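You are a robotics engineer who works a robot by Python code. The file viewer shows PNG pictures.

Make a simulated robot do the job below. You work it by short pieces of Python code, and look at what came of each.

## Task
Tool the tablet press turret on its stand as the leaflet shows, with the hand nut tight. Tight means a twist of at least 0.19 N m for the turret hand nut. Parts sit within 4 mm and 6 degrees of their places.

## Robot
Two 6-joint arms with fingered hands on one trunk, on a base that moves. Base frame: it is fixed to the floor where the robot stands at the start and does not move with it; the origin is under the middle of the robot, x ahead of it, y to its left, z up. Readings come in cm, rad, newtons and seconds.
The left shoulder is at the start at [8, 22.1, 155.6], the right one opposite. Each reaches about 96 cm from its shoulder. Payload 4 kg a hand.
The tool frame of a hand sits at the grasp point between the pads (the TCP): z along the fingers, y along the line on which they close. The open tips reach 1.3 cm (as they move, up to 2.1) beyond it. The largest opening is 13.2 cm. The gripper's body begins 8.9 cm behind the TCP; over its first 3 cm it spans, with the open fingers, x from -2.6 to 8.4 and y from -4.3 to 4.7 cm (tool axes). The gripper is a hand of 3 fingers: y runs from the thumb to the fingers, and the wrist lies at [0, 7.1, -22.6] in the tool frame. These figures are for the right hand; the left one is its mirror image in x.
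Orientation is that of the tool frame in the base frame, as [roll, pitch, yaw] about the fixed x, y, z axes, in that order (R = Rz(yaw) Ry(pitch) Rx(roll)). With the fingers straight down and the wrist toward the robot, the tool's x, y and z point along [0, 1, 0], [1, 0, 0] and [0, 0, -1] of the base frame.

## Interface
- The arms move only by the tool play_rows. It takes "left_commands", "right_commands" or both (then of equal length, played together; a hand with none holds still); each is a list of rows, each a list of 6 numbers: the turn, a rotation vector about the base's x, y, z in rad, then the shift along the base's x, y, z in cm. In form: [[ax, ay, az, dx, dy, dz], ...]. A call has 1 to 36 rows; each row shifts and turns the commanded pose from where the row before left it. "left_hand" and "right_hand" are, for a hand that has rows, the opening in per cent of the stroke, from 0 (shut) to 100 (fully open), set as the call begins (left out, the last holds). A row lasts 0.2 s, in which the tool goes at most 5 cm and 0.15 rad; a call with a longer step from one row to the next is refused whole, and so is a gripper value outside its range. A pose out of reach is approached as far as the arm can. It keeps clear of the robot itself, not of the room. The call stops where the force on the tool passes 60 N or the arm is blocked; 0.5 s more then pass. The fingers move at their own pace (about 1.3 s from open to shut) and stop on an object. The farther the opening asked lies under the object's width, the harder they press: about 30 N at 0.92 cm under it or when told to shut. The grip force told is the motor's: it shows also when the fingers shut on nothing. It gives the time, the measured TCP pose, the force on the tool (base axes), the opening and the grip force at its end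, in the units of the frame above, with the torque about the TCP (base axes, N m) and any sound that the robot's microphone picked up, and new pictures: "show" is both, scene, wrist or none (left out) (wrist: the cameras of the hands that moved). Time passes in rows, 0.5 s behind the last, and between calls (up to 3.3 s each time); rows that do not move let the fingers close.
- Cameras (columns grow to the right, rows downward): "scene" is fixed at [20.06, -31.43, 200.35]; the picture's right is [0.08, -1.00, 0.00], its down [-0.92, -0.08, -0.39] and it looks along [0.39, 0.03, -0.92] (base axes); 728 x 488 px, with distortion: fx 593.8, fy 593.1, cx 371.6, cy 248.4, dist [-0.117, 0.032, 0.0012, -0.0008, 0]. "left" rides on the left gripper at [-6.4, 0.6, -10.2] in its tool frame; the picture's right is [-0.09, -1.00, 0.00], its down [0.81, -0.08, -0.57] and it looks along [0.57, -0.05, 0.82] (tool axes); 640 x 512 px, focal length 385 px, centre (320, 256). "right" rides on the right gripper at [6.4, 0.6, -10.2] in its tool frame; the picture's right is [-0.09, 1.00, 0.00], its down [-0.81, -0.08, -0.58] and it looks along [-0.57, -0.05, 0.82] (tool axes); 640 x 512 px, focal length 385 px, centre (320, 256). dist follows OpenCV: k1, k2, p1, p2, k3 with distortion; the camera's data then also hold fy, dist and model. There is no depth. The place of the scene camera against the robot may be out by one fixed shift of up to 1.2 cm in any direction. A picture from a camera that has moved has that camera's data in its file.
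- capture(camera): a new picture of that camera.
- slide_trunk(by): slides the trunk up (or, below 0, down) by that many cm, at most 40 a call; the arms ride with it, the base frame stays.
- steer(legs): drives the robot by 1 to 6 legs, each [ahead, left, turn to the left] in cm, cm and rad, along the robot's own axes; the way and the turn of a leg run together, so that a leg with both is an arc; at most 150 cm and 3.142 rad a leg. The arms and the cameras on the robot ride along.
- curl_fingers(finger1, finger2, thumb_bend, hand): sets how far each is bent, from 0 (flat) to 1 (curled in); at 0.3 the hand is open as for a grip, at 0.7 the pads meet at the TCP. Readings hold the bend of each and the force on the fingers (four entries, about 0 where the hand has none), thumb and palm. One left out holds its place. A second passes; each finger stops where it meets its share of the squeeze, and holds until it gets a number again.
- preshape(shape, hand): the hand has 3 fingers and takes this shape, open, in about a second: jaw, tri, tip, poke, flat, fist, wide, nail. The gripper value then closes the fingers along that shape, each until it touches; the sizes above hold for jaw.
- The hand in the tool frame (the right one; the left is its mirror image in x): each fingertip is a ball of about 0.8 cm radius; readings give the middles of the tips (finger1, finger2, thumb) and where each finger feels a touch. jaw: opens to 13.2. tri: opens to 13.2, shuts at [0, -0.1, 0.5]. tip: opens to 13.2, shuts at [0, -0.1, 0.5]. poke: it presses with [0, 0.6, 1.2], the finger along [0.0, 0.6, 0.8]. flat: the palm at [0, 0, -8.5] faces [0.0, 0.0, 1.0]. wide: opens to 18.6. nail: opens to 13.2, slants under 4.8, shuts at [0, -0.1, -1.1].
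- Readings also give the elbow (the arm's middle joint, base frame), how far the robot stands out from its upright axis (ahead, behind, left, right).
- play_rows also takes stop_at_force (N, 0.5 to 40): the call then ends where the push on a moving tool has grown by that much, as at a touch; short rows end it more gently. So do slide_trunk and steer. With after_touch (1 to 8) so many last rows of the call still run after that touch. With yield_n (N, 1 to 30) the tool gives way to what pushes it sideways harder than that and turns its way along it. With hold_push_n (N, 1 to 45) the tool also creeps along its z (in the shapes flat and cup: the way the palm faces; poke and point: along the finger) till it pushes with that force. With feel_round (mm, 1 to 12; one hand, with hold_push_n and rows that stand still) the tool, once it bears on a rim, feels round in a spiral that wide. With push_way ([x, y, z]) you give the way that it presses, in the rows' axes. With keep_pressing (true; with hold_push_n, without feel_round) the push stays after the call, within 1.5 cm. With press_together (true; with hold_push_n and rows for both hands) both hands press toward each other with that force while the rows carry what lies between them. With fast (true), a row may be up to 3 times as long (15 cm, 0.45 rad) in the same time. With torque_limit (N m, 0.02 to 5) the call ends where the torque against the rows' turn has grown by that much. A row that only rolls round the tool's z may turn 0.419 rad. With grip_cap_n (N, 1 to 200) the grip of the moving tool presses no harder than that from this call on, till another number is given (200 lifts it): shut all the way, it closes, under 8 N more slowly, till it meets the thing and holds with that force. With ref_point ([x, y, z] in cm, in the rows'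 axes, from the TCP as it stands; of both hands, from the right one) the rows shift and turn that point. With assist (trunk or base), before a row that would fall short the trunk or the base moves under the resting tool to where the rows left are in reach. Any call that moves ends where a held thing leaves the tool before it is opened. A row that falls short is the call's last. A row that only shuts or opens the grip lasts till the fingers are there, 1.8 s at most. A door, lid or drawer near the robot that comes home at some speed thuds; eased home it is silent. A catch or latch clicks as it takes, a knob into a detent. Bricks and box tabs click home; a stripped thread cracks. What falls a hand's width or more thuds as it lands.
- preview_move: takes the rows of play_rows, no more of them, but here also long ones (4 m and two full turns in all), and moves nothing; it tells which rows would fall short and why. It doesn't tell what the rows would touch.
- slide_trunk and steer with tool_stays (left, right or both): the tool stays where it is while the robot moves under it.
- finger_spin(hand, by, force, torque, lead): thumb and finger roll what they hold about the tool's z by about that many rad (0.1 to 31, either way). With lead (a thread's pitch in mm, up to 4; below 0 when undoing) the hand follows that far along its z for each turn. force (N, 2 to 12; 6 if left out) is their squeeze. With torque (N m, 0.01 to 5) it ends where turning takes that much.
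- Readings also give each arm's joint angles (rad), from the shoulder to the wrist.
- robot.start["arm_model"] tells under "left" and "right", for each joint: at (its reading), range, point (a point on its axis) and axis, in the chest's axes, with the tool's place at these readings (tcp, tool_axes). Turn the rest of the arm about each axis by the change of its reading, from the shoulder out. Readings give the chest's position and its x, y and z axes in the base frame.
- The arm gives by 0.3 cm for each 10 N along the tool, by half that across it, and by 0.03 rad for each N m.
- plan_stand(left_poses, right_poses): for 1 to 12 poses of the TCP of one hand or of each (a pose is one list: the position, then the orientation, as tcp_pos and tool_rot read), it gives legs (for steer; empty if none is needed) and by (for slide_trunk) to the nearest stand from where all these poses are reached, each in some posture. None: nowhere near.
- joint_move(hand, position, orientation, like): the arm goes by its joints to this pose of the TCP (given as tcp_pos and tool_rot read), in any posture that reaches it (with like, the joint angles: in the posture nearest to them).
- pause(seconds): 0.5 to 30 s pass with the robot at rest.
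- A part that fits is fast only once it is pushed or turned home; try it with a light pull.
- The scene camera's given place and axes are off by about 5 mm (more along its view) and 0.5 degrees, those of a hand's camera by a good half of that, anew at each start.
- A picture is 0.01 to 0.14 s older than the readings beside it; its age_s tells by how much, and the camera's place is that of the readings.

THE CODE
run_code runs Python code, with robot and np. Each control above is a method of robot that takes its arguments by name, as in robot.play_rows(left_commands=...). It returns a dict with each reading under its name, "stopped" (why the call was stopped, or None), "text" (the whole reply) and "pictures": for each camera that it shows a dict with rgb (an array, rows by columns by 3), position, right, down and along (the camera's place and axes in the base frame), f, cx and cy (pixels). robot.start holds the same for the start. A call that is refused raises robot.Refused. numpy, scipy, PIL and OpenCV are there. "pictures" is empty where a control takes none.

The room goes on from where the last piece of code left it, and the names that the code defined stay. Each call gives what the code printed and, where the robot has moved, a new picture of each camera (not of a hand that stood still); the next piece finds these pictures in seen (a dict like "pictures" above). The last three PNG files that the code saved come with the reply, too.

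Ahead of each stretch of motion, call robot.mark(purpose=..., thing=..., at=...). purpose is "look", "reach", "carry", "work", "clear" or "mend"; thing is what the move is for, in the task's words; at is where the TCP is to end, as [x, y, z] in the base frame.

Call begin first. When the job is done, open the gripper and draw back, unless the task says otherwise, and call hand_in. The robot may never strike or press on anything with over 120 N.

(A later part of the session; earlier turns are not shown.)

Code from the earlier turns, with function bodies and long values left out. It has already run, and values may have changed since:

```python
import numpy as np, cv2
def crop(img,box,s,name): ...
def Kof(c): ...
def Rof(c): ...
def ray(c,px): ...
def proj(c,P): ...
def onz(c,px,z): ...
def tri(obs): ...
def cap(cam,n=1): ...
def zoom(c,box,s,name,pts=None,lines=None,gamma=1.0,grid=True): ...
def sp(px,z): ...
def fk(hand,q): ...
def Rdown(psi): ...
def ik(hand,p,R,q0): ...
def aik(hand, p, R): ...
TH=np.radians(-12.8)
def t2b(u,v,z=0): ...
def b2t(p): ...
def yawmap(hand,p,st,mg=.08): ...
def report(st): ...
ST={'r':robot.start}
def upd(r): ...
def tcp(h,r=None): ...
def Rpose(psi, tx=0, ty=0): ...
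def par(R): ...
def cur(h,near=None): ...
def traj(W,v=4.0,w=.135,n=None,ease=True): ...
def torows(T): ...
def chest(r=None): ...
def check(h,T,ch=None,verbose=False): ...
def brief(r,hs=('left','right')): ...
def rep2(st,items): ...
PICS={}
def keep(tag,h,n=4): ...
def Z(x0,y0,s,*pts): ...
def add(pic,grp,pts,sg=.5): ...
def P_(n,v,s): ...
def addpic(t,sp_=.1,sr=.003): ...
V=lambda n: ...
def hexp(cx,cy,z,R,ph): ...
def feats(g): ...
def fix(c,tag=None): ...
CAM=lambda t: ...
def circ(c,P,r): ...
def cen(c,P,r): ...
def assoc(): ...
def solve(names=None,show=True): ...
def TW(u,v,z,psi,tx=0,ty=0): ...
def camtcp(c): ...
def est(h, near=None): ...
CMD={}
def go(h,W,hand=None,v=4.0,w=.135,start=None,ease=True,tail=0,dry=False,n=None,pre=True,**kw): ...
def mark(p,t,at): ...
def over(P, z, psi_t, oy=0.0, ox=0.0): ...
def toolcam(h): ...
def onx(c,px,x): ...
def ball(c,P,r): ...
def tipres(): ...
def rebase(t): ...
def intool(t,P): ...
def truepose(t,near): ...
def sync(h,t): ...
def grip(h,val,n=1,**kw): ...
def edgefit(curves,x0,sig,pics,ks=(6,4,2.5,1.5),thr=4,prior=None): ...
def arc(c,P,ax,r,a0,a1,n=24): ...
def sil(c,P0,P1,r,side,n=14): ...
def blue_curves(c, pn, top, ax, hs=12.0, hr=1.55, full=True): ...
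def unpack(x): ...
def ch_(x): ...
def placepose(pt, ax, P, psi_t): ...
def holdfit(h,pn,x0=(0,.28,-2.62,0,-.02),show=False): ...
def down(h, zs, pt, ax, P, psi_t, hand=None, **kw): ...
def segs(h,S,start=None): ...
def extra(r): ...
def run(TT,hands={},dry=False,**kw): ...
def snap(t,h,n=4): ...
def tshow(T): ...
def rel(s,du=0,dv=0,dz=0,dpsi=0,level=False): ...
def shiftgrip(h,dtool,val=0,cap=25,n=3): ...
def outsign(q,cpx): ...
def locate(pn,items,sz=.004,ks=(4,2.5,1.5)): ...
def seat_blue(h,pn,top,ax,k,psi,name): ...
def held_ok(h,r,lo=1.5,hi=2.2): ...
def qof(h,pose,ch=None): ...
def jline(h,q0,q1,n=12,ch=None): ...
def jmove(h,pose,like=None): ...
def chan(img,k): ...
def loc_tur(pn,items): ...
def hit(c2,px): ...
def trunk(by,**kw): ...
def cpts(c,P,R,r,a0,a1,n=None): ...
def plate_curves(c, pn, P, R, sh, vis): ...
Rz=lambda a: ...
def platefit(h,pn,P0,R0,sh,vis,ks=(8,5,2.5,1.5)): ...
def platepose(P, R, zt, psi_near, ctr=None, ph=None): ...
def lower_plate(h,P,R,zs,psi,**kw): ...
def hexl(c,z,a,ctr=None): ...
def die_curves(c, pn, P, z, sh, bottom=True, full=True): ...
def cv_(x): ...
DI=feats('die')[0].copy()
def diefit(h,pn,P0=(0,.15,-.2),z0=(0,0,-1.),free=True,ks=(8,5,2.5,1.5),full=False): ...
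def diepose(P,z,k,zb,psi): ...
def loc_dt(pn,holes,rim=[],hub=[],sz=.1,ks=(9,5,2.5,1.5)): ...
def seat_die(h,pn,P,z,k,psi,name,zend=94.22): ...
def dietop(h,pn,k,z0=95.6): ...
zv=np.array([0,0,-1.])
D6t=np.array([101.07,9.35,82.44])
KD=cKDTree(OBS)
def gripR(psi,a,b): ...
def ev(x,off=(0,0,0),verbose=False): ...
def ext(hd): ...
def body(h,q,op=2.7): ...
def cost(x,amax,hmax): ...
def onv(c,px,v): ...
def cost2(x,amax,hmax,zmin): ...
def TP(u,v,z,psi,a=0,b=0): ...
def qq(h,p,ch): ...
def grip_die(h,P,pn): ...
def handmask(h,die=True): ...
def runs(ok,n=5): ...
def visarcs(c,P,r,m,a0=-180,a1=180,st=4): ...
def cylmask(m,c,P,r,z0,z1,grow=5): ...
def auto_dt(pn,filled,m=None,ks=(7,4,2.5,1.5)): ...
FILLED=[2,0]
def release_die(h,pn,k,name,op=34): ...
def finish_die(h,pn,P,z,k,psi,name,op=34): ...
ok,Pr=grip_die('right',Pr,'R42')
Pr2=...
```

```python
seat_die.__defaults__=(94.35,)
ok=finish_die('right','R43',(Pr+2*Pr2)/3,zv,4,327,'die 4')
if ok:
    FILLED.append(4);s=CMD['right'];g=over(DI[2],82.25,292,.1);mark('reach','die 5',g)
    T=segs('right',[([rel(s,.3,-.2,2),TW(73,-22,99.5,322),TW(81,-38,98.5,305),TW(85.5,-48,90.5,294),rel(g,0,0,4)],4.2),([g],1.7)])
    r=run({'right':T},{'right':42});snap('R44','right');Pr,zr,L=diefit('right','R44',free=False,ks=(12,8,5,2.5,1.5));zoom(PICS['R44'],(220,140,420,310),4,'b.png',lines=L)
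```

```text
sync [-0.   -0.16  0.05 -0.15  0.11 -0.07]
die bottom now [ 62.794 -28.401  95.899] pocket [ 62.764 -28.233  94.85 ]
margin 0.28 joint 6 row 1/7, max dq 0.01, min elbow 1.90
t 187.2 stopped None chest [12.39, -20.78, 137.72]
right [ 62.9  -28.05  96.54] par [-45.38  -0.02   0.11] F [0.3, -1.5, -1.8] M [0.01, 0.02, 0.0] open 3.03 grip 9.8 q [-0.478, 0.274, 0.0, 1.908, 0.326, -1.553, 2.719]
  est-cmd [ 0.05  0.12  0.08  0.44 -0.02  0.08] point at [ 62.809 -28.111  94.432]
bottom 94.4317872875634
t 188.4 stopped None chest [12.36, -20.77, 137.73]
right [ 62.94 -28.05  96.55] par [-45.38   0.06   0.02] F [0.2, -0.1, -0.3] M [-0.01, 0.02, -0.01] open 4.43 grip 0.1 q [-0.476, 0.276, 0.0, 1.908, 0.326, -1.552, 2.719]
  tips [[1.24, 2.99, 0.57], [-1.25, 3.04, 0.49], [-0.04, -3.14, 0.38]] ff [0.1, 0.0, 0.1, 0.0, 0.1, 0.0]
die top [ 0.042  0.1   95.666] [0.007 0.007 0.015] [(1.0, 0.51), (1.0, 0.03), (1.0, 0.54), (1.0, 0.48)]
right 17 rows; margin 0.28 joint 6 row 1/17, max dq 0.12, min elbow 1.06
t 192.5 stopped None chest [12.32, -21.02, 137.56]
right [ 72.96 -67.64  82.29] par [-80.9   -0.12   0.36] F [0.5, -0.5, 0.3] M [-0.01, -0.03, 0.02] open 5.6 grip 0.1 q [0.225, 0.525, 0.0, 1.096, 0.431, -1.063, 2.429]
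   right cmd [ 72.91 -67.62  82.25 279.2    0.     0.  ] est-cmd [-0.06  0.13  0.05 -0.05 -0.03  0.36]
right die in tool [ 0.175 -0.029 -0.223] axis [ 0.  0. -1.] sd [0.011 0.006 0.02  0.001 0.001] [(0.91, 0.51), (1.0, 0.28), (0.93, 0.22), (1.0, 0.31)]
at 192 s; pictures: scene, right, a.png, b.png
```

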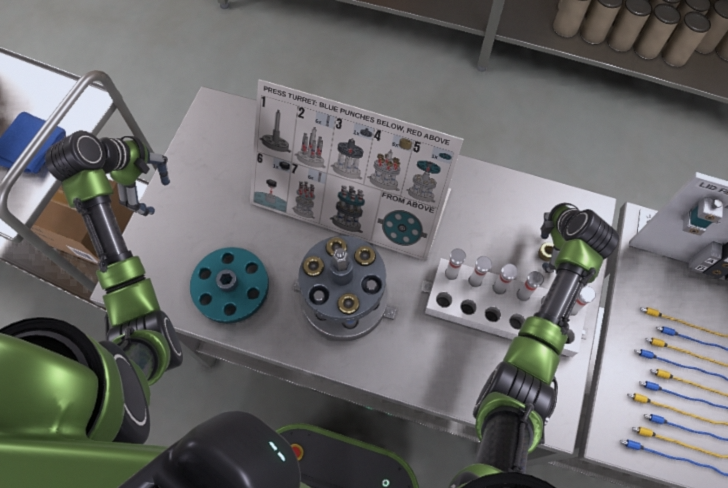

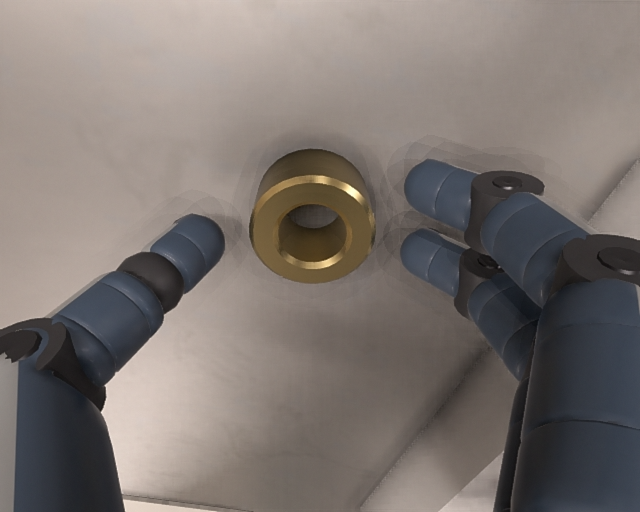

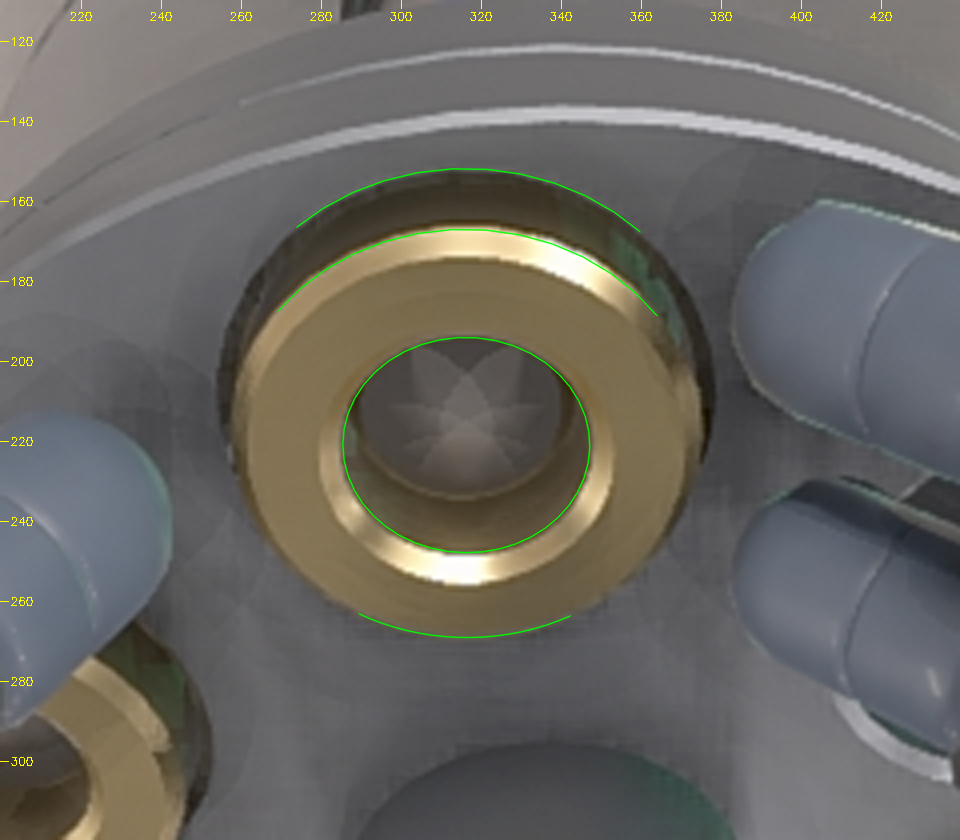

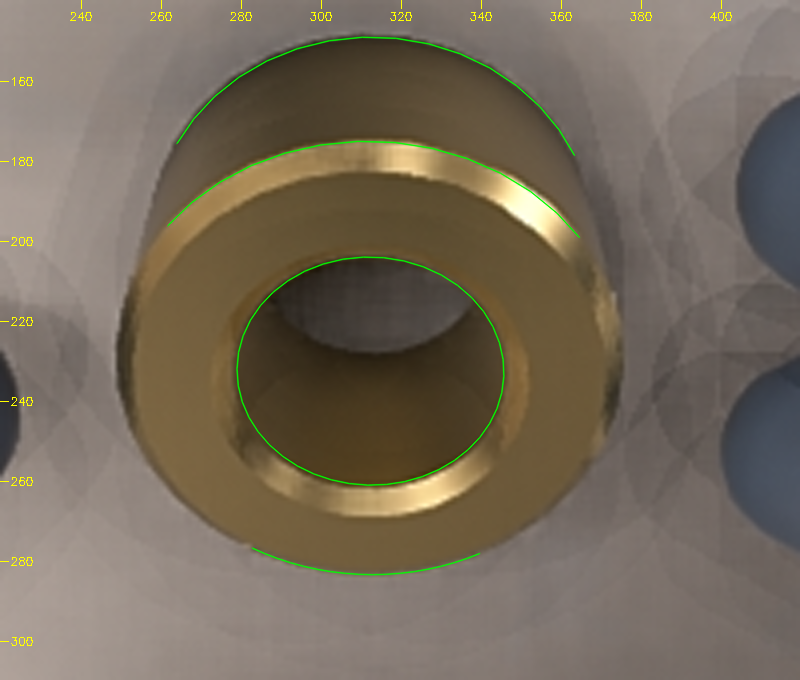

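```python
import inspect
mark('reach','die 5',CMD['right'])
ok,Pr=grip_die('right',Pr,'R45');print(ok,Pr)
zv=np.array([0,0,-1.])
zoom(PICS['R45'],(160,80,480,336),3,'a.png',gamma=.7)
print(b2t(CMD['right'][:3]), chest())
```

```text
t 194.0 stopped None chest [12.33, -21.02, 137.55]
right [ 73.08 -67.7   82.44] par [-80.9   -0.12   0.36] F [0.9, -0.3, 0.1] M [0.0, 0.02, -0.01] open 3.17 grip 10.2 q [0.227, 0.532, 0.0, 1.086, 0.433, -1.061, 2.426]
  tips [[1.21, 2.27, 0.5], [-1.17, 2.33, 0.5], [-0.06, -2.51, 0.36]] ff [2.9, 3.4, 0.1, 0.0, 6.1, 0.1]
right die in tool [-0.011  0.017 -0.187] axis [ 0.  0. -1.] sd [0.011 0.006 0.02  0.001 0.001] [(0.89, 0.51), (1.0, 0.27), (1.0, 0.01), (1.0, 0.24)]
True [-0.011  0.017 -0.187]
[ 86.249 -49.905  82.273] (array([ 12.33, -21.02, 137.55]), array([[ 0.975,  0.22 ,  0.003],
       [-0.22 ,  0.975, -0.   ],
       [-0.003, -0.   ,  1.   ]]))
at 194 s; pictures: scene, right, a.png
```

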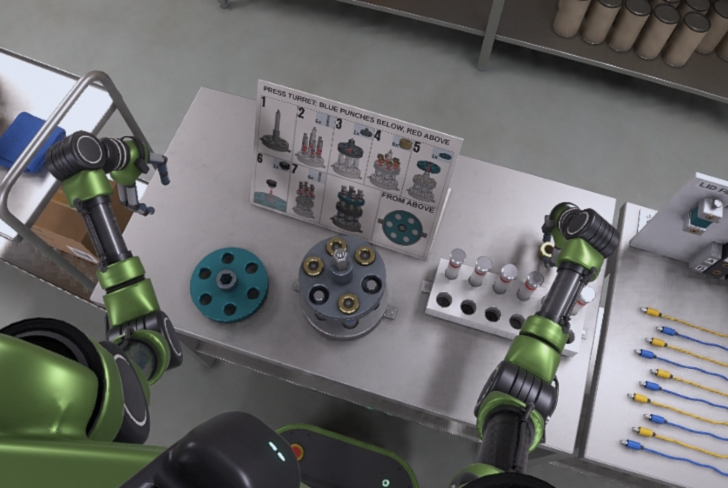

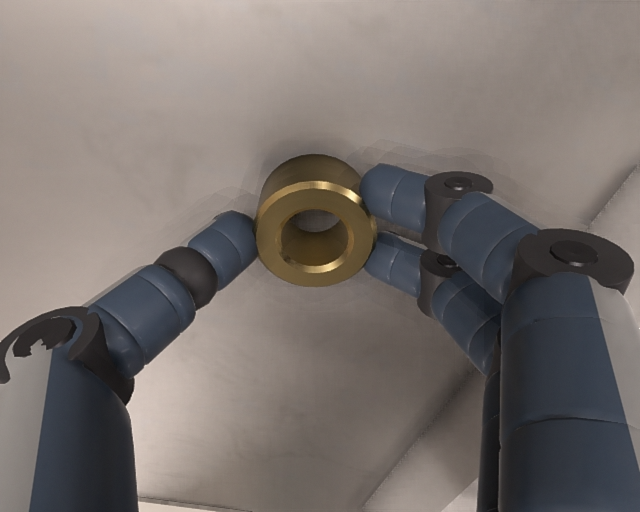

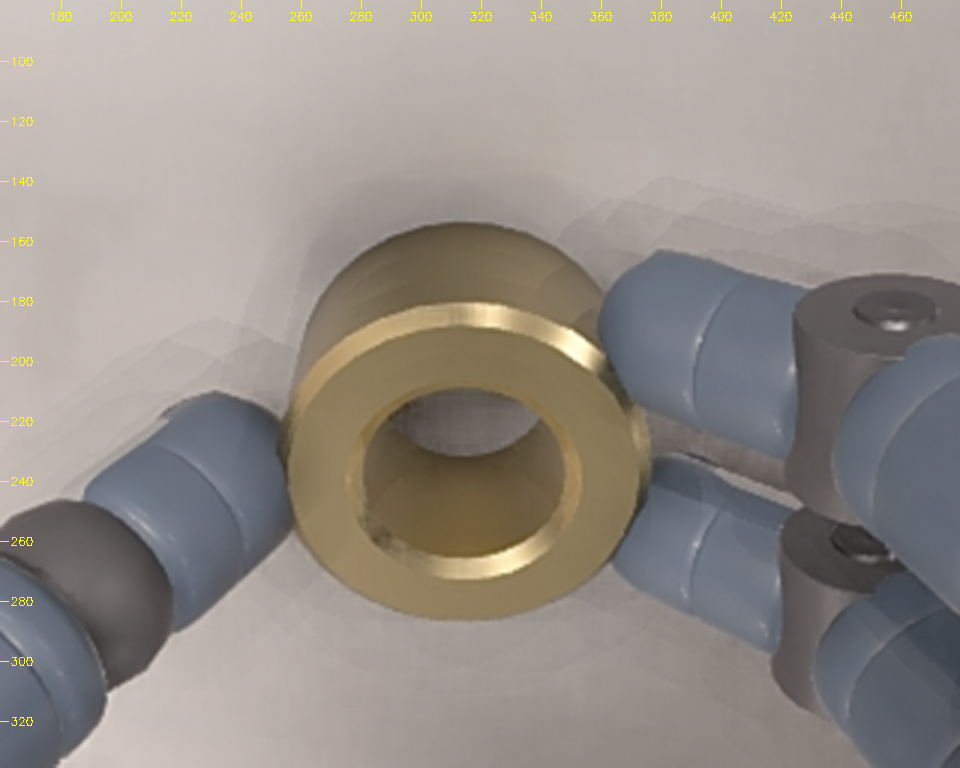

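```python
g=diepose(Pr,zv,3,95.8,318);print(g,b2t(g[:3]))
s=CMD['right']
T=segs('right',[([rel(s,0,0,2.5,0)],1.6),([TW(85.2,-48.5,92,296),TW(82,-43,98.2,303),TW(73,-31,99.5,316),TW(64.5,-20.5,99.3,319),rel(g,.1,-.4,.9,0)],4.2),([g],1.0)])
for t in T: print(b2t(t[:3]).round(1),round(t[3]+12.8,1))
check('right',T,verbose=True)
run({'right':T},dry=True)
```

```text
[ 57.243 -29.945  97.913 305.2     0.      0.   ] [ 62.455 -16.519  97.913]
[ 86.2 -49.9  82.3] 292.0
[ 86.2 -49.9  83. ] 292.0
[ 86.2 -49.9  84.2] 292.0
[ 86.2 -49.9  84.8] 292.0
[ 86.1 -49.8  86.7] 292.8
[ 85.5 -49.   90.5] 294.9
[ 84.6 -47.6  93.9] 297.5
[ 83.4 -45.3  96.8] 300.3
[ 81.5 -42.3  98.4] 303.9
[ 79.3 -39.2  98.9] 307.9
[ 77.  -36.1  99.3] 311.7
[ 74.6 -33.   99.5] 314.7
[ 72.2 -30.   99.5] 316.4
[ 69.7 -27.   99.5] 317.6
[ 67.1 -24.1  99.4] 318.5
[ 64.8 -21.   99.3] 319.0
[ 63.2 -18.3  99.1] 318.6
[ 62.6 -16.9  98.8] 318.0
[ 62.5 -16.8  98.5] 318.0
[ 62.5 -16.6  98.1] 318.0
[ 62.5 -16.5  97.9] 318.0
[ 73.  -67.8  82.3 279.2   0.    0. ] (array([ 0.23,  0.54,  0.  ,  1.07,  0.44, -1.05,  2.41]), np.float64(0.59), 6)
[ 73.  -67.8  83.  279.2   0.    0. ] (array([ 0.23,  0.54,  0.  ,  1.09,  0.44, -1.07,  2.43]), np.float64(0.58), 6)
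[ 73.  -67.8  84.2 279.2   0.    0. ] (array([ 0.23,  0.54,  0.  ,  1.13,  0.43, -1.1 ,  2.44]), np.float64(0.56), 6)
[ 73.  -67.8  84.8 279.2   0.    0. ] (array([ 0.23,  0.54,  0.  ,  1.14,  0.43, -1.12,  2.45]), np.float64(0.55), 6)
[ 72.9 -67.6  86.7 280.    0.    0. ] (array([ 0.23,  0.54,  0.  ,  1.2 ,  0.42, -1.18,  2.46]), np.float64(0.54), 6)
[ 72.6 -66.7  90.5 282.1   0.    0. ] (array([ 0.22,  0.53,  0.  ,  1.32,  0.42, -1.29,  2.48]), np.float64(0.52), 6)
[ 72.  -65.1  93.9 284.7   0.    0. ] (array([ 0.21,  0.53,  0.  ,  1.43,  0.43, -1.4 ,  2.5 ]), np.float64(0.5), 6)
[ 71.3 -62.6  96.8 287.5   0.    0. ] (array([ 0.18,  0.51,  0.  ,  1.54,  0.43, -1.49,  2.53]), np.float64(0.47), 6)
[ 70.1 -59.3  98.4 291.1   0.    0. ] (array([ 0.13,  0.48,  0.  ,  1.65,  0.44, -1.56,  2.55]), np.float64(0.44), 5)
[ 68.7 -55.8  98.9 295.1   0.    0. ] (array([ 0.08,  0.44,  0.  ,  1.74,  0.45, -1.61,  2.55]), np.float64(0.39), 5)
[ 67.1 -52.2  99.3 298.9   0.    0. ] (array([ 0.03,  0.39,  0.  ,  1.83,  0.46, -1.65,  2.56]), np.float64(0.35), 5)
[ 65.4 -48.7  99.5 301.9   0.    0. ] (array([-0.03,  0.34,  0.  ,  1.9 ,  0.46, -1.68,  2.58]), np.float64(0.33), 5)
[ 63.7 -45.2  99.5 303.6   0.    0. ] (array([-0.1 ,  0.3 ,  0.  ,  1.97,  0.44, -1.69,  2.62]), np.float64(0.32), 5)
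[ 61.9 -41.8  99.5 304.8   0.    0. ] (array([-0.18,  0.25,  0.  ,  2.04,  0.41, -1.69,  2.67]), np.float64(0.31), 5)
[ 60.1 -38.3  99.4 305.7   0.    0. ] (array([-0.26,  0.21,  0.  ,  2.1 ,  0.37, -1.69,  2.72]), np.float64(0.28), 6)
[ 58.5 -34.8  99.3 306.2   0.    0. ] (array([-0.35,  0.18,  0.  ,  2.14,  0.32, -1.68,  2.78]), np.float64(0.22), 6)
[ 57.6 -31.9  99.1 305.8   0.    0. ] (array([-0.43,  0.17,  0.  ,  2.15,  0.26, -1.65,  2.84]), np.float64(0.16), 6)
[ 57.3 -30.4  98.8 305.2   0.    0. ] (array([-0.48,  0.16,  0.  ,  2.14,  0.23, -1.64,  2.88]), np.float64(0.12), 6)
[ 57.2 -30.2  98.5 305.2   0.    0. ] (array([-0.48,  0.16,  0.  ,  2.14,  0.23, -1.63,  2.88]), np.float64(0.12), 6)
[ 57.2 -30.   98.1 305.2   0.    0. ] (array([-0.48,  0.15,  0.  ,  2.13,  0.22, -1.62,  2.88]), np.float64(0.12), 6)
[ 57.2 -29.9  97.9 305.2   0.    0. ] (array([-0.49,  0.15,  0.  ,  2.13,  0.22, -1.61,  2.88]), np.float64(0.12), 6)
right 20 rows; margin 0.12 joint 6 row 20/20, max dq 0.12, min elbow 1.07
PREVIEW every row is in reach
at 194 s; pictures: scene
```

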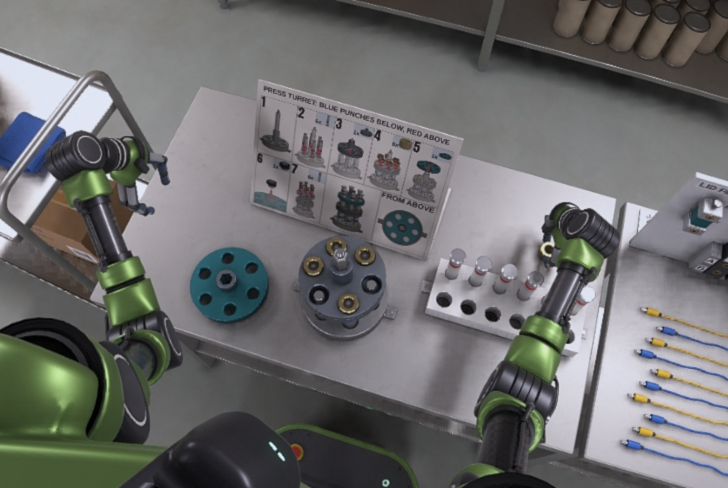

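```python
mark('carry','die 5',g)
r=run({'right':T})
snap('R46','right')
print(auto_dt('R46',FILLED))
Pr2,z2,L=diefit('right','R46',Pr,free=False)
zoom(PICS['R46'],(160,60,480,316),3,'a.png',gamma=.7,lines=L)
```

```text
right 20 rows; margin 0.12 joint 6 row 20/20, max dq 0.12, min elbow 1.07
t 198.6 stopped None chest [12.34, -20.77, 137.65]
right [ 57.24 -29.91  97.96] par [-54.83  -0.18   0.26] F [0.4, -0.3, -1.2] M [0.01, 0.02, -0.01] open 3.08 grip 10.4 q [-0.497, 0.152, 0.0, 2.131, 0.215, -1.613, 2.887]
   right cmd [ 57.24 -29.94  97.91 305.2    0.     0.  ] est-cmd [-0.02  0.21 -0.   -0.01 -0.17  0.25]
locate [-0.028 -0.172 -0.019] [(1.0, 0.26), (1.0, 0.26), (1.0, 0.14), (1.0, 0.12), (1.0, 0.05), (0.88, 0.19), (0.88, 0.06), (1.0, 0.21), (1.0, 0.13)]
[array([[270.226, 387.765],
       [275.405, 387.958],
       [280.533, 387.679],
       [285.517, 386.935],
       [290.265, 385.735],
       [294.691, 384.098],
       [298.708, 382.049],
       [302.236, 379.622],
       [305.199, 376.856],
       [307.529, 373.798],
       [309.167, 370.503],
       [310.063, 367.032],
       [310.181, 363.455],
       [309.5  , 359.844],
       [308.016, 356.279],
       [305.742, 352.839],
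       [302.711, 349.606],
       [298.98 , 346.661],
       [294.622, 344.079],
       [289.733, 341.929],
       [284.424, 340.269],
       [278.821, 339.146],
       [273.063, 338.591]]), array([[362.404, 169.417],
       [358.927, 162.782],
       [354.341, 156.652],
       [348.73 , 151.198],
       [342.216, 146.579],
       [334.951, 142.937],
       [327.118, 140.385],
       [318.926, 139.006],
       [310.594, 138.846],
       [302.352, 139.911],
       [294.425, 142.167],
       [287.023, 145.541],
       [280.337, 149.927],
       [274.53 , 155.191],
       [269.729, 161.177],
       [266.029, 167.715],
       [263.487, 174.63 ]]), array([[268.027, 397.355],
       [278.89 , 395.967],
       [289.59 , 394.067],
       [300.103, 391.653],
       [310.405, 388.721],
       [320.469, 385.266],
       [330.267, 381.285],
       [339.769, 376.772]]), array([[339.769, 376.772],
       [345.923, 373.466],
       [351.92 , 369.919],
       [357.749, 366.13 ],
       [363.399, 362.099],
       [368.858, 357.823],
       [374.112, 353.302],
       [379.148, 348.535]]), array([[375.095, 154.799],
       [363.388, 142.435],
       [350.242, 130.606],
       [335.713, 119.463],
       [319.889, 109.163],
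       [302.883,  99.857],
       [284.842,  91.693],
       [265.937,  84.807]]), array([[265.937,  84.807],
       [246.367,  79.32 ],
       [226.351,  75.33 ],
       [206.124,  72.913],
       [185.932,  72.115],
       [166.021,  72.955],
       [146.634,  75.416],
       [128.002,  79.457]]), array([[128.002,  79.457],
       [110.337,  85.004],
       [ 93.827,  91.959],
       [ 78.631, 100.204],
       [ 64.878, 109.603],
       [ 52.666, 120.007],
       [ 42.06 , 131.263],
       [ 33.093, 143.214]]), array([[ 33.093, 143.214],
       [ 25.772, 155.705],
       [ 20.077, 168.587],
       [ 15.969, 181.719],
       [ 13.389, 194.971],
       [ 12.266, 208.225],
       [ 12.516, 221.375],
       [ 14.051, 234.327]]), array([[255.397, 396.734],
       [253.663, 389.981],
       [250.085, 383.18 ],
       [244.675, 376.525],
       [237.509, 370.224],
       [228.733, 364.491],
       [218.567, 359.533],
       [207.305, 355.543],
       [195.302, 352.686],
       [182.959, 351.082]])]
right die in tool [ 0.034  0.007 -0.25 ] axis [-0.001  0.    -1.   ] sd [0.012 0.005 0.02  0.001 0.001] [(1.0, 0.46), (1.0, 0.3), (0.86, 0.38), (0.94, 0.52)]
at 199 s; pictures: scene, right, a.png
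```

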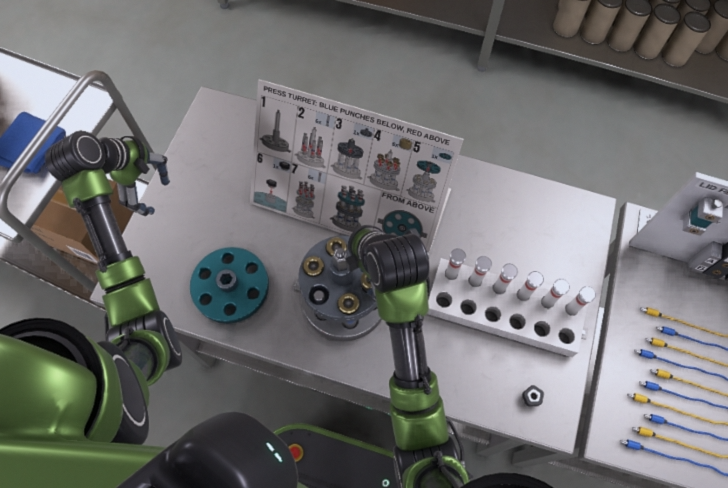

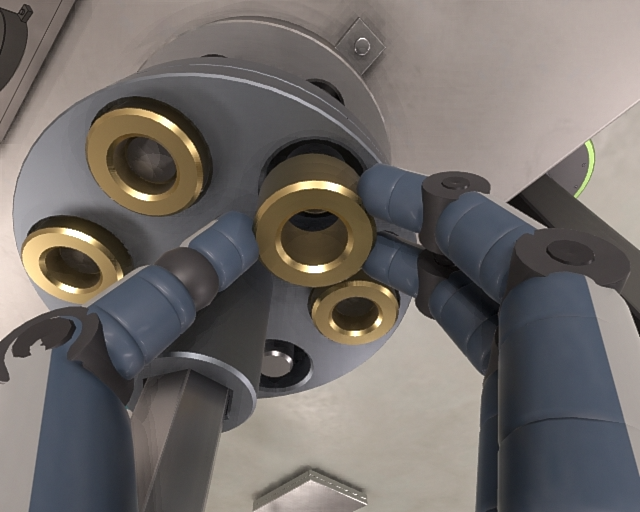

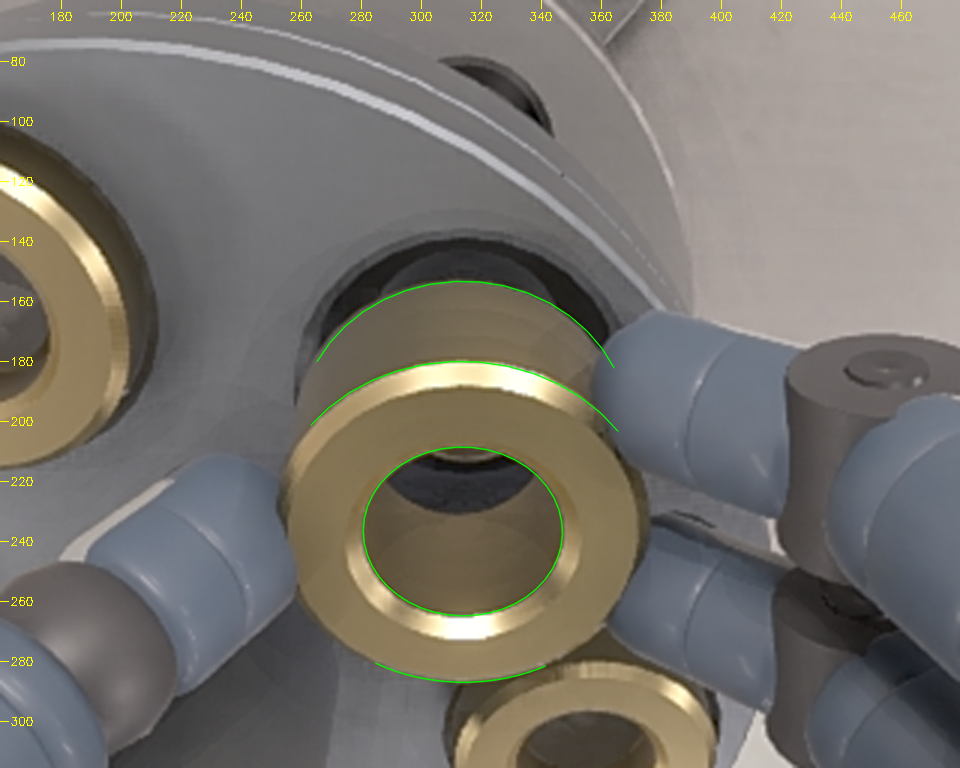

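```python
ok=finish_die('right','R46',(Pr+2*Pr2)/3,zv,3,318,'die 5',op=32);print(ok)
```

```text
sync [-0.05  0.04 -0.02 -0.01 -0.17  0.25]
die bottom now [ 57.191 -29.937  95.819] pocket [ 57.223 -29.945  94.85 ]
margin 0.13 joint 6 row 1/7, max dq 0.01, min elbow 2.11
t 200.3 stopped None chest [12.3, -20.8, 137.64]
right [ 57.28 -29.83  96.51] par [-54.77  -0.16  -0.07] F [-1.9, -1.4, -0.9] M [-0.03, 0.01, 0.0] open 3.1 grip 9.8 q [-0.499, 0.127, 0.0, 2.11, 0.211, -1.564, 2.875]
  est-cmd [ 0.05  0.22  0.11  0.01 -0.14 -0.12] point at [ 57.279 -29.728  94.459]
bottom 94.45927428922053
t 201.4 stopped None chest [12.32, -20.77, 137.65]
right [ 57.27 -29.79  96.52] par [-54.77  -0.09  -0.17] F [1.3, 0.1, 0.3] M [0.0, -0.01, 0.02] open 4.1 grip 0.0 q [-0.501, 0.126, 0.0, 2.112, 0.211, -1.564, 2.876]
  tips [[1.16, 2.89, 0.55], [-1.21, 2.82, 0.5], [0.01, -3.02, 0.37]] ff [0.0, 0.0, 0.0, 0.1, 0.0, 0.0]
die top [ 0.009  0.23  95.686] [0.008 0.008 0.016] [(0.98, 0.51), (1.0, 0.0), (1.0, 0.76), (1.0, 0.73)]
True
at 201 s; pictures: scene, right, a.png
```

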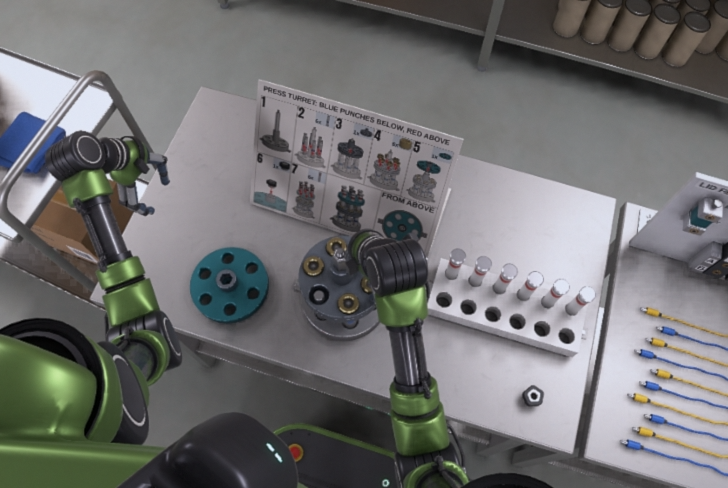

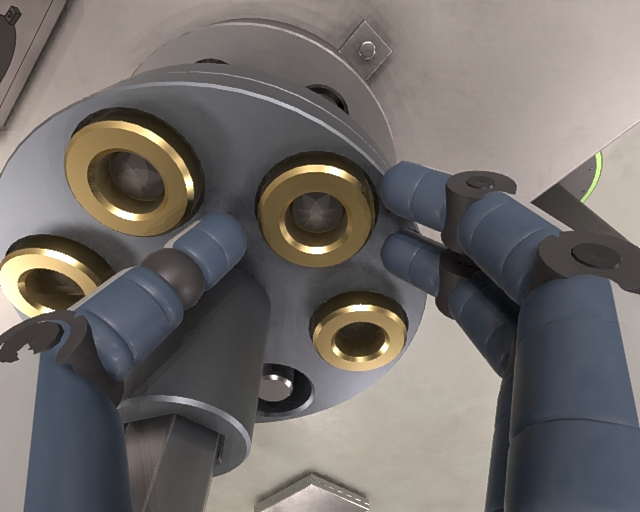

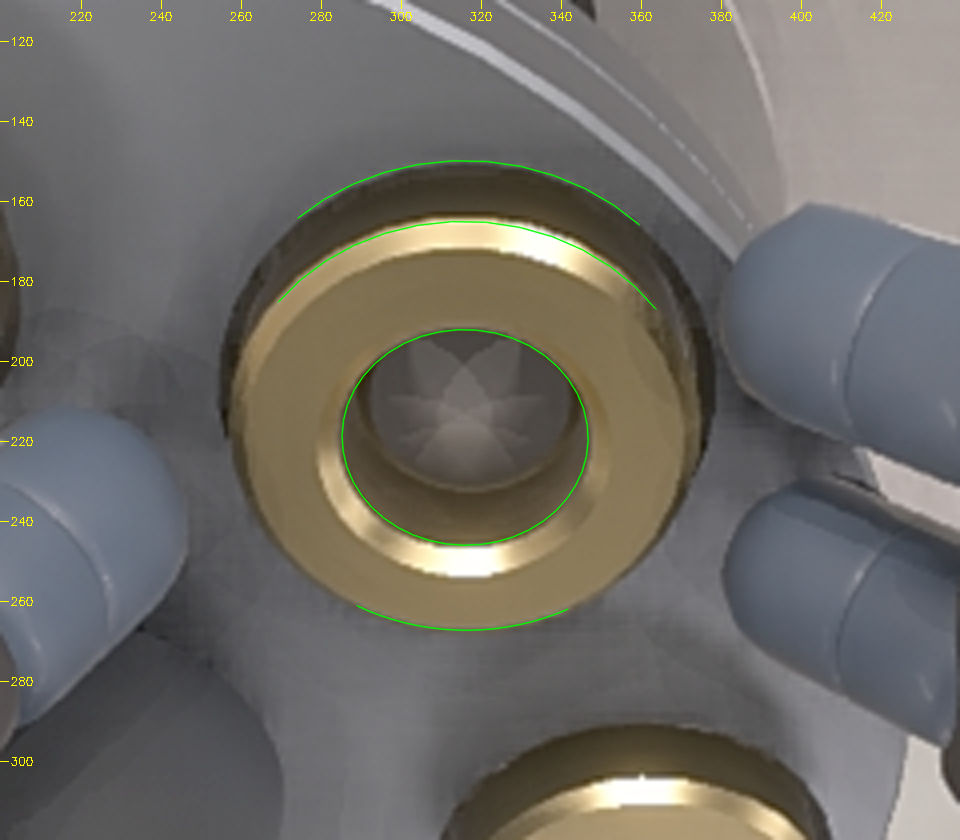

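```python
FILLED=[2,0,5,4,3]
print(KD.data.shape, KD.data.min(0),KD.data.max(0))
```

```text
(1835, 3) [ 76.25 -25.    80.5 ] [ 96.8  17.1 106.4]
at 201 s; pictures: none, as the robot has not moved
```

```python
from scipy.optimize import differential_evolution
def best(a,psir=(150,240),mgmin=.1,elb=.45,seed=1,u_lim=46.5):
    def f(y):
        v0,hd,zc,psi,b=y;u0=u_lim-ext(hd);e=ev([u0,v0,hd,zc,psi,a,b])
        if e is None: return 100
        return -min(e[2],e[3]+2.5)+30*max(0,mgmin-e[0])+20*max(0,elb-e[1])+.02*abs(b)+.004*(v0+18)+.002*abs(hd)+.004*(137-zc)
    o=differential_evolution(f,[(0,45),(-75,0),(108,140),psir,(-8,8)],maxiter=25,popsize=10,seed=seed,polish=False)
    v0,hd,zc,psi,b=o.x;x=[u_lim-ext(hd),v0,hd,zc,psi,a,b];print(np.round(x,1),np.round(ev(x,verbose=True),2));return x
import time;t0=time.time()
for a in (12,17,22): best(a);print(time.time()-t0)
print(ev([16.5,35,-55,118,215,22,4],verbose=True))
print(ST['r']['text'])
```

```text
q [ 0.69  1.12  0.    0.78  0.79 -1.53  2.33] {'palm': 6.0, 'fing': 2.5, 'flange': 7.7, 'upper': 12.7, 'cable': 15.9, 'tip': 1.8, 'fore': 4.1, 'wrist': 6.0, 'cam': 11.6} wrist [104.3  20.  102.7] elbow [73.6 33.6 95.2]
[ 17.8  45.  -63.6 108.1 188.8  12.    8. ] [0.48 0.78 4.12 1.79]
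4.7294909954071045
q [ 0.91  1.09  0.    0.83  0.87 -1.69  2.31] {'palm': 6.8, 'fing': 2.9, 'flange': 9.3, 'upper': 9.6, 'cable': 16.7, 'tip': 2.1, 'fore': 4.6, 'wrist': 8.8, 'cam': 12.5} wrist [107.1  19.7 102.2] elbow [75.9 31.6 94. ]
[ 19.6  44.9 -73.3 108.  183.8  17.    7.8] [0.31 0.83 4.6  2.08]
8.68843936920166
q [ 0.96  1.13  0.    0.7   0.91 -1.71  2.28] {'palm': 7.6, 'fing': 3.1, 'flange': 10.3, 'upper': 9.3, 'cable': 16.9, 'tip': 2.1, 'fore': 4.7, 'wrist': 11.0, 'cam': 13.3} wrist [109.1  19.6 101.6] elbow [77.  31.  96.6]
[ 19.9  44.3 -74.7 109.3 183.5  22.    7.7] [0.3  0.7  4.72 2.14]
12.315258502960205
q [ 0.65  0.96  0.    0.8   0.73 -1.32  2.59] {'palm': 7.0, 'fing': 1.8, 'flange': 7.4, 'upper': 14.3, 'cable': 14.4, 'tip': 0.8, 'fore': 3.5, 'wrist': 5.7, 'cam': 12.4} wrist [103.3  21.2 102.2] elbow [70.5 31.6 99.6]
(np.float64(0.40870068937389537), np.float64(0.795834780648125), np.float64(3.5362483620655976), np.float64(0.8002268803419216))
clock: 201.4
left_tcp_pos: [73.54, 16.35, 93.31]
left_tool_rot: [3.139, -0.142, -1.933]
left_wrist_force: [-0.2, 0.2, 0.0]
left_mean force: [0.09, -0.03, 0.01]
left_wrist_torque: [0.03, 0.02, 0.01]
left_opening: 5.32
left_grip_force: 0.0
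left_shape: jaw
left_bend: [0.54, 0.54, 0.54]
left_finger forces: [0.0, 0.1, 0.0, 0.0, 0.0, 0.1]
left_fingertips: [[-1.2, 3.43, 0.5], [1.15, 3.55, 0.51], [-0.01, -3.56, 0.42]]
left_joint angles: [0.709, 0.353, 0.0, 1.689, 0.585, -1.607, 2.501]
left_elbow: [39.5, 6.7, 103.84]
right_tcp_pos: [57.27, -29.79, 96.52]
right_tool_rot: [-3.14, -0.003, -0.956]
right_wrist_force: [1.3, 0.1, 0.3]
right_mean force: [-0.52, -0.72, -0.32]
right_wrist_torque: [0.0, -0.01, 0.02]
right_opening: 4.1
right_grip_force: 0.0
right_shape: jaw
right_bend: [0.57, 0.57, 0.58]
right_finger forces: [0.0, 0.0, 0.0, 0.1, 0.0, 0.0]
right_fingertips: [[1.16, 2.89, 0.55], [-1.21, 2.82, 0.5], [0.01, -3.02, 0.37]]
right_joint angles: [-0.501, 0.126, 0.0, 2.112, 0.211, -1.564, 2.876]
right_elbow: [23.21, -42.08, 101.01]
right joints allow a turn about the tool's z of: [0.0, -1.047]
trunk travel left (down, up): [-62.9, 21.1]
robot x, y, heading: [12.15, -21.07, -0.217]
stands out: [59.1, 29.0, 60.4, 31.6]
chest position: [12.32, -20.77, 137.65]
chest axes: [[0.9754, -0.2203, -0.0021], [0.2203, 0.9754, -0.0012], [0.0023, 0.0007, 1.0]]
at 201 s; pictures: none, as the robot has not moved
```

```python
def spread(a,b):
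    R=gripR(0,a,b);z=[(R@np.array(t))[2] for t in ([1.2,2.3,.5],[-1.2,2.3,.5],[0,-2.5,.38])];return max(z)-min(z),np.round(z,2)
def best2(vmax,cl=3.5,seed=1,zmin=108,u_lim=46.5):
    def f(y):
        v0,hd,zc,psi,a,b=y;u0=u_lim-ext(hd);e=ev([u0,v0,hd,zc,psi,a,b])
        if e is None: return 100
        return spread(a,b)[0]+max(0,cl-e[2])+max(0,1.2-e[3])+30*max(0,.15-e[0])+20*max(0,.55-e[1])+.002*(v0+18)+.001*abs(hd)+.002*(137-zc)
    o=differential_evolution(f,[(10,vmax),(-80,-20),(zmin,135),(160,235),(-5,24),(-10,12)],maxiter=40,popsize=10,seed=seed,polish=False)
    v0,hd,zc,psi,a,b=o.x;x=[u_lim-ext(hd),v0,hd,zc,psi,a,b];print(np.round(x,1),np.round(ev(x,verbose=True),2),spread(a,b));return x
for vm,zm in ((35,108),(45,108),(45,115),(52,110)): best2(vm,zmin=zm)
c=keep('L47','left',2)
from PIL import Image
Image.fromarray(np.clip(c['rgb'],0,255).astype(np.uint8)).save('b.png')
```

```text
q [ 0.61  1.15  0.    0.69  0.77 -1.51  2.49] {'palm': 7.1, 'fing': 2.3, 'flange': 8.8, 'upper': 11.3, 'cable': 15.5, 'tip': 1.3, 'fore': 3.6, 'wrist': 7.2, 'cam': 12.7} wrist [105.2  20.3 102.4] elbow [72.9 30.8 96.9]
[ 16.5  34.5 -52.8 108.8 203.1  20.7   4. ] [0.5  0.69 3.56 1.31] (np.float64(0.8698801691015514), array([-0.2 , -1.05, -0.18]))
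q [ 0.67  1.14  0.    0.75  0.67 -1.45  2.59] {'palm': 6.6, 'fing': 2.2, 'flange': 7.3, 'upper': 12.9, 'cable': 15.5, 'tip': 1.2, 'fore': 3.5, 'wrist': 5.5, 'cam': 12.1} wrist [104.   19.5 103. ] elbow [73.4 33.5 95.9]
[ 17.7  44.9 -62.7 108.2 203.9  17.1   2.8] [0.41 0.75 3.53 1.25] (np.float64(0.7035651286838192), array([-0.24, -0.94, -0.24]))
q [ 0.77  1.01  0.    0.78  0.71 -1.4   2.51] {'palm': 6.8, 'fing': 2.2, 'flange': 7.9, 'upper': 13.8, 'cable': 15.5, 'tip': 1.3, 'fore': 3.5, 'wrist': 6.2, 'cam': 12.3} wrist [104.5  19.7 102.8] elbow [73.  33.2 99. ]
[ 18.4  44.9 -67.5 115.8 203.1  18.3   3.2] [0.49 0.78 3.5  1.26] (np.float64(0.758052067994524), array([-0.23, -0.98, -0.22]))
q [ 0.92  1.03  0.    0.92  0.69 -1.55  2.52] {'palm': 6.4, 'fing': 2.5, 'flange': 7.8, 'upper': 11.5, 'cable': 16.0, 'tip': 1.6, 'fore': 3.5, 'wrist': 6.1, 'cam': 12.0} wrist [104.7  18.6 103.2] elbow [74.9 33.1 94.2]
[ 20.8  51.1 -78.5 110.3 195.8  15.3   2.4] [0.45 0.92 3.5  1.59] (np.float64(0.6312498559371227), array([-0.26, -0.89, -0.26]))
at 201 s; pictures: b.png
```

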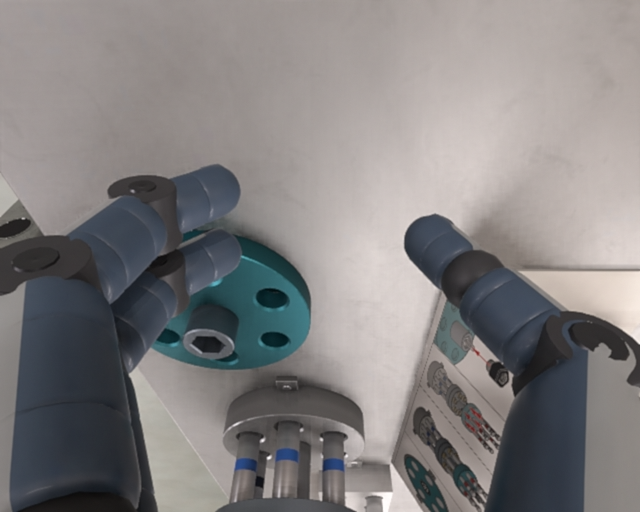

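```python
from scipy.spatial import cKDTree
def cyl(c,r,z0,z1,st=1.):
    P=[]
    for z in np.arange(z0,z1+.01,st):
        P+=[[c[0]+r*np.cos(t),c[1]+r*np.sin(t),z] for t in np.arange(0,2*np.pi,min(.8,st/r))]
    for rr in np.arange(.3,r,st): P+=[[c[0]+rr*np.cos(t),c[1]+rr*np.sin(t),z1] for t in np.arange(0,2*np.pi,min(.8,st/rr))]
    return P
OBS={'leaf':KD,'tur':cKDTree(cyl((62.4,-10.7),8.3,81,94.85)+cyl((62.4,-10.7),2.1,95,100.6,.4)+cyl((62.4,-10.7),1.3,100.6,105.1,.4)+cyl((62.4,-10.7),.6,105,106.8,.3)),
     'teal':cKDTree(cyl((57.7,13.6),8.3,81,82.2)+cyl((57.7,13.6),2,82.7,84.7,.5))}
def stand(u0,v0,hd,zc): return t2b(u0,v0,zc),Rz(np.radians(hd)+TH)
def clr(h,pose,ch=None,op=2.7,obs=None):
    cp,cR=ch or chest();so=aik(h,cR.T@(np.array(pose[:3])-cp),cR.T@Rpose(*pose[3:]))
    if not so: return 'no reach'
    q,mg,j=so[0];P,r,nm=body(h,q,op);P=np.array([b2t(cp+cR@p) for p in P]);o={}
    for k,kd in (obs or OBS).items():
        d=kd.query(P)[0]-r;i=d.argmin();o[k]=(round(float(d[i]),1),nm[i])
    d=P[:,2]-r-80.15;d[P[:,0]+r<45.7]=99;i=d.argmin();o['tab']=(round(float(d[i]),1),nm[i])
    return q.round(2),round(float(mg),2),j,o
cp0,cR0=chest();print(b2t(cp0),np.degrees(np.arctan2(cR0[1,0],cR0[0,0]))+12.8)
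SD=(17.0,40,-60,114);chD=stand(*SD);chD0=stand(*SD[:3],137.6)
print(ext(-60),ev([*SD,203,19,3.3],verbose=True))
def ride(pose,chA,chB):
    Rr=chB[1]@chA[1].T;p=chB[0]+Rr@(np.array(pose[:3])-chA[0]);a=par(Rr@Rpose(*pose[3:]));a[0]+=360*np.round((pose[3]-a[0])/360);return np.r_[p,a]
A0=TP(89,32,93.5,203,10,1);LT=ride(A0,chD0,(cp0,cR0));print('travel',LT,b2t(LT[:3]),clr('left',LT))
print(clr('left',A0,chD0));print(clr('left',A0,chD))
def d6pose(dz=0,psi=203,a=19,b=3.3,P=None):
    P=D6t if P is None else P;R=gripR(psi,a,b);p=np.array([P[0],P[1],P[2]-.72])-R@np.array([0,.03,.45]);return TP(p[0],p[1],p[2]+dz,psi,a,b)
G=d6pose();print(G,b2t(G[:3]))
W=[TP(97.5,26,91,203,14,2),TP(102.2,17,88,203,19,3.3),rel(G,.6,1.0,3.0)]
T=segs('left',[(W,4),([G],1.2)],start=A0)
for t in T: print(b2t(t[:3]).round(1),clr('left',t,chD))
```

```text
[ 16.615 -17.524 137.65 ] 0.07293994008445992
q [ 0.68  1.08  0.    0.69  0.74 -1.42  2.47] {'palm': 6.9, 'fing': 2.2, 'flange': 8.1, 'upper': 13.3, 'cable': 15.5, 'tip': 1.3, 'fore': 3.3, 'wrist': 6.6, 'cam': 12.4} wrist [104.7  19.8 102.7] elbow [72.7 32.1 99.6]
29.24038105676658 (np.float64(0.5334475822567413), np.float64(0.6908565375395783), np.float64(3.2686709439550095), np.float64(1.28706675239326))
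travel [ 66.946  26.66   93.39  250.196  -9.788   2.574] [59.376 40.83  93.39 ] (array([ 0.96,  0.37,  0.  ,  1.65,  0.7 , -1.72,  2.34]), 0.28, 5, {'leaf': (28.8, 'fing'), 'tur': (27.2, 'upper'), 'teal': (20.2, 'upper'), 'tab': (11.5, 'tip')})
(array([ 0.96,  0.37,  0.  ,  1.65,  0.7 , -1.72,  2.34]), 0.28, 5, {'leaf': (9.1, 'fing'), 'tur': (38.5, 'fing'), 'teal': (23.5, 'upper'), 'tab': (11.6, 'tip')})
(array([ 0.96,  0.74,  0.  ,  1.83,  0.85, -2.12,  2.75]), -0.12, 5, {'leaf': (9.2, 'fing'), 'tur': (37.9, 'upper'), 'teal': (16.1, 'upper'), 'tab': (1.6, 'upper')})
[100.775 -13.254  82.147 189.648  -6.494  18.147] [101.207   9.402  82.147]
[89.  32.  93.5] (array([ 0.96,  0.74,  0.  ,  1.83,  0.85, -2.12,  2.75]), -0.12, 5, {'leaf': (9.2, 'fing'), 'tur': (37.9, 'upper'), 'teal': (16.1, 'upper'), 'tab': (1.6, 'upper')})
[90.7 31.2 93.1] (array([ 0.95,  0.76,  0.  ,  1.76,  0.83, -2.09,  2.72]), -0.08, 5, {'leaf': (9.1, 'fing'), 'tur': (37.6, 'upper'), 'teal': (16.2, 'upper'), 'tab': (2.3, 'upper')})
[93.8 29.4 92.3] (array([ 0.93,  0.81,  0.  ,  1.61,  0.8 , -2.01,  2.67]), -0.0, 5, {'leaf': (9.5, 'fing'), 'tur': (37.0, 'upper'), 'teal': (16.5, 'upper'), 'tab': (3.8, 'upper')})
[96.6 27.1 91.4] (array([ 0.91,  0.87,  0.  ,  1.45,  0.78, -1.93,  2.63]), 0.08, 5, {'leaf': (8.9, 'palm'), 'tur': (36.3, 'upper'), 'teal': (16.8, 'upper'), 'tab': (5.4, 'upper')})
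[98.7 24.2 90.4] (array([ 0.87,  0.92,  0.  ,  1.29,  0.77, -1.84,  2.6 ]), 0.16, 5, {'leaf': (8.4, 'palm'), 'tur': (35.3, 'upper'), 'teal': (17.1, 'upper'), 'tab': (7.2, 'upper')})
[100.6  21.1  89.4] (array([ 0.84,  0.99,  0.  ,  1.11,  0.77, -1.75,  2.57]), 0.25, 5, {'leaf': (8.7, 'palm'), 'tur': (34.3, 'upper'), 'teal': (17.8, 'upper'), 'tab': (7.2, 'tip')})
[102.   17.9  88.3] (array([ 0.8 ,  1.05,  0.  ,  0.93,  0.77, -1.66,  2.53]), 0.35, 5, {'leaf': (8.1, 'tip'), 'tur': (33.2, 'upper'), 'teal': (18.6, 'upper'), 'tab': (6.1, 'tip')})
[102.5  14.4  87. ] (array([ 0.76,  1.1 ,  0.  ,  0.8 ,  0.75, -1.56,  2.5 ]), 0.44, 5, {'leaf': (5.9, 'tip'), 'tur': (31.8, 'upper'), 'teal': (18.7, 'upper'), 'tab': (4.7, 'tip')})
[102.2  11.7  85.8] (array([ 0.72,  1.11,  0.  ,  0.74,  0.74, -1.5 ,  2.5 ]), 0.51, 5, {'leaf': (4.6, 'tip'), 'tur': (30.6, 'upper'), 'teal': (18.2, 'upper'), 'tab': (3.5, 'tip')})
[101.8  10.4  85.1] (array([ 0.7 ,  1.11,  0.  ,  0.72,  0.74, -1.47,  2.5 ]), 0.5, 6, {'leaf': (3.7, 'fore'), 'tur': (29.9, 'upper'), 'teal': (17.8, 'upper'), 'tab': (2.9, 'tip')})
[101.7  10.2  84.6] (array([ 0.7 ,  1.1 ,  0.  ,  0.72,  0.74, -1.47,  2.49]), 0.51, 6, {'leaf': (3.4, 'tip'), 'tur': (29.7, 'upper'), 'teal': (17.5, 'upper'), 'tab': (2.4, 'tip')})
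[101.5   9.8  83.5] (array([ 0.69,  1.09,  0.  ,  0.71,  0.74, -1.45,  2.48]), 0.52, 6, {'leaf': (2.4, 'tip'), 'tur': (29.5, 'upper'), 'teal': (17.0, 'upper'), 'tab': (1.3, 'tip')})
[101.3   9.6  82.6] (array([ 0.69,  1.08,  0.  ,  0.7 ,  0.74, -1.43,  2.48]), 0.53, 6, {'leaf': (1.7, 'tip'), 'tur': (29.3, 'upper'), 'teal': (16.6, 'upper'), 'tab': (0.4, 'tip')})
[101.2   9.4  82.1] (array([ 0.68,  1.08,  0.  ,  0.7 ,  0.74, -1.42,  2.47]), 0.53, 6, {'leaf': (1.4, 'tip'), 'tur': (29.2, 'upper'), 'teal': (16.5, 'upper'), 'tab': (-0.1, 'tip')})
at 201 s; pictures: none, as the robot has not moved
```

```python
c=CAM('S0')
for px in [(95,75),(135,130),(5,205),(60,260),(100,302),(200,88),(95,300)]:
    print(px,[b2t(onz(c,px,z)).round(0) for z in (30,60,80,100,110)])
print(list(PICS.keys()))
zoom(PICS['S0'],(0,40,240,340),4,'a.png',gamma=.8)
```

```text
(95, 75) [array([131., 111.,  30.]), array([112.,  87.,  60.]), array([100.,  71.,  80.]), array([ 88.,  54., 100.]), array([ 82.,  46., 110.])]
(135, 130) [array([113.,  85.,  30.]), array([98., 65., 60.]), array([88., 52., 80.]), array([ 78.,  39., 100.]), array([ 73.,  32., 110.])]
(5, 205) [array([ 73., 115.,  30.]), array([65., 90., 60.]), array([60., 73., 80.]), array([ 54.,  56., 100.]), array([ 51.,  48., 110.])]
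(60, 260) [array([62., 86., 30.]), array([55., 66., 60.]), array([51., 53., 80.]), array([ 47.,  40., 100.]), array([ 45.,  33., 110.])]
(100, 302) [array([53., 67., 30.]), array([49., 50., 60.]), array([45., 39., 80.]), array([ 42.,  28., 100.]), array([ 41.,  23., 110.])]
(200, 88) [array([136.,  71.,  30.]), array([117.,  53.,  60.]), array([104.,  42.,  80.]), array([ 91.,  30., 100.]), array([ 85.,  25., 110.])]
(95, 300) [array([53., 69., 30.]), array([49., 52., 60.]), array([46., 41., 80.]), array([ 42.,  29., 100.]), array([ 41.,  24., 110.])]
['L0', 'R0', 'S0', 'L1', 'R1', 'S1', 'L2', 'R2', 'S2', 'L3', 'R3', 'L4', 'L5', 'L6', 'R6', 'L7', 'L8', 'L9', 'L10', 'L11', 'L12', 'R12', 'S12', 'R13', 'R14', 'R15', 'R16', 'R17', 'R18', 'R19', 'R20', 'R21', 'R22', 'R23', 'R24', 'S24', 'L25', 'L26', 'L27', 'L28', 'S28', 'L29', 'S29', 'L30', 'S30', 'R30', 'L31', 'R31', 'L32', 'R32', 'R33', 'L33', 'R34', 'R35', 'L36', 'R36', 'L36b', 'L36c', 'L37', 'R38', 'R39', 'R40', 'R40b', 'R40c', 'R41', 'R42', 'R43', 'R43c', 'R44', 'R45', 'R46', 'R46c', 'L47']
at 201 s; pictures: a.png
```

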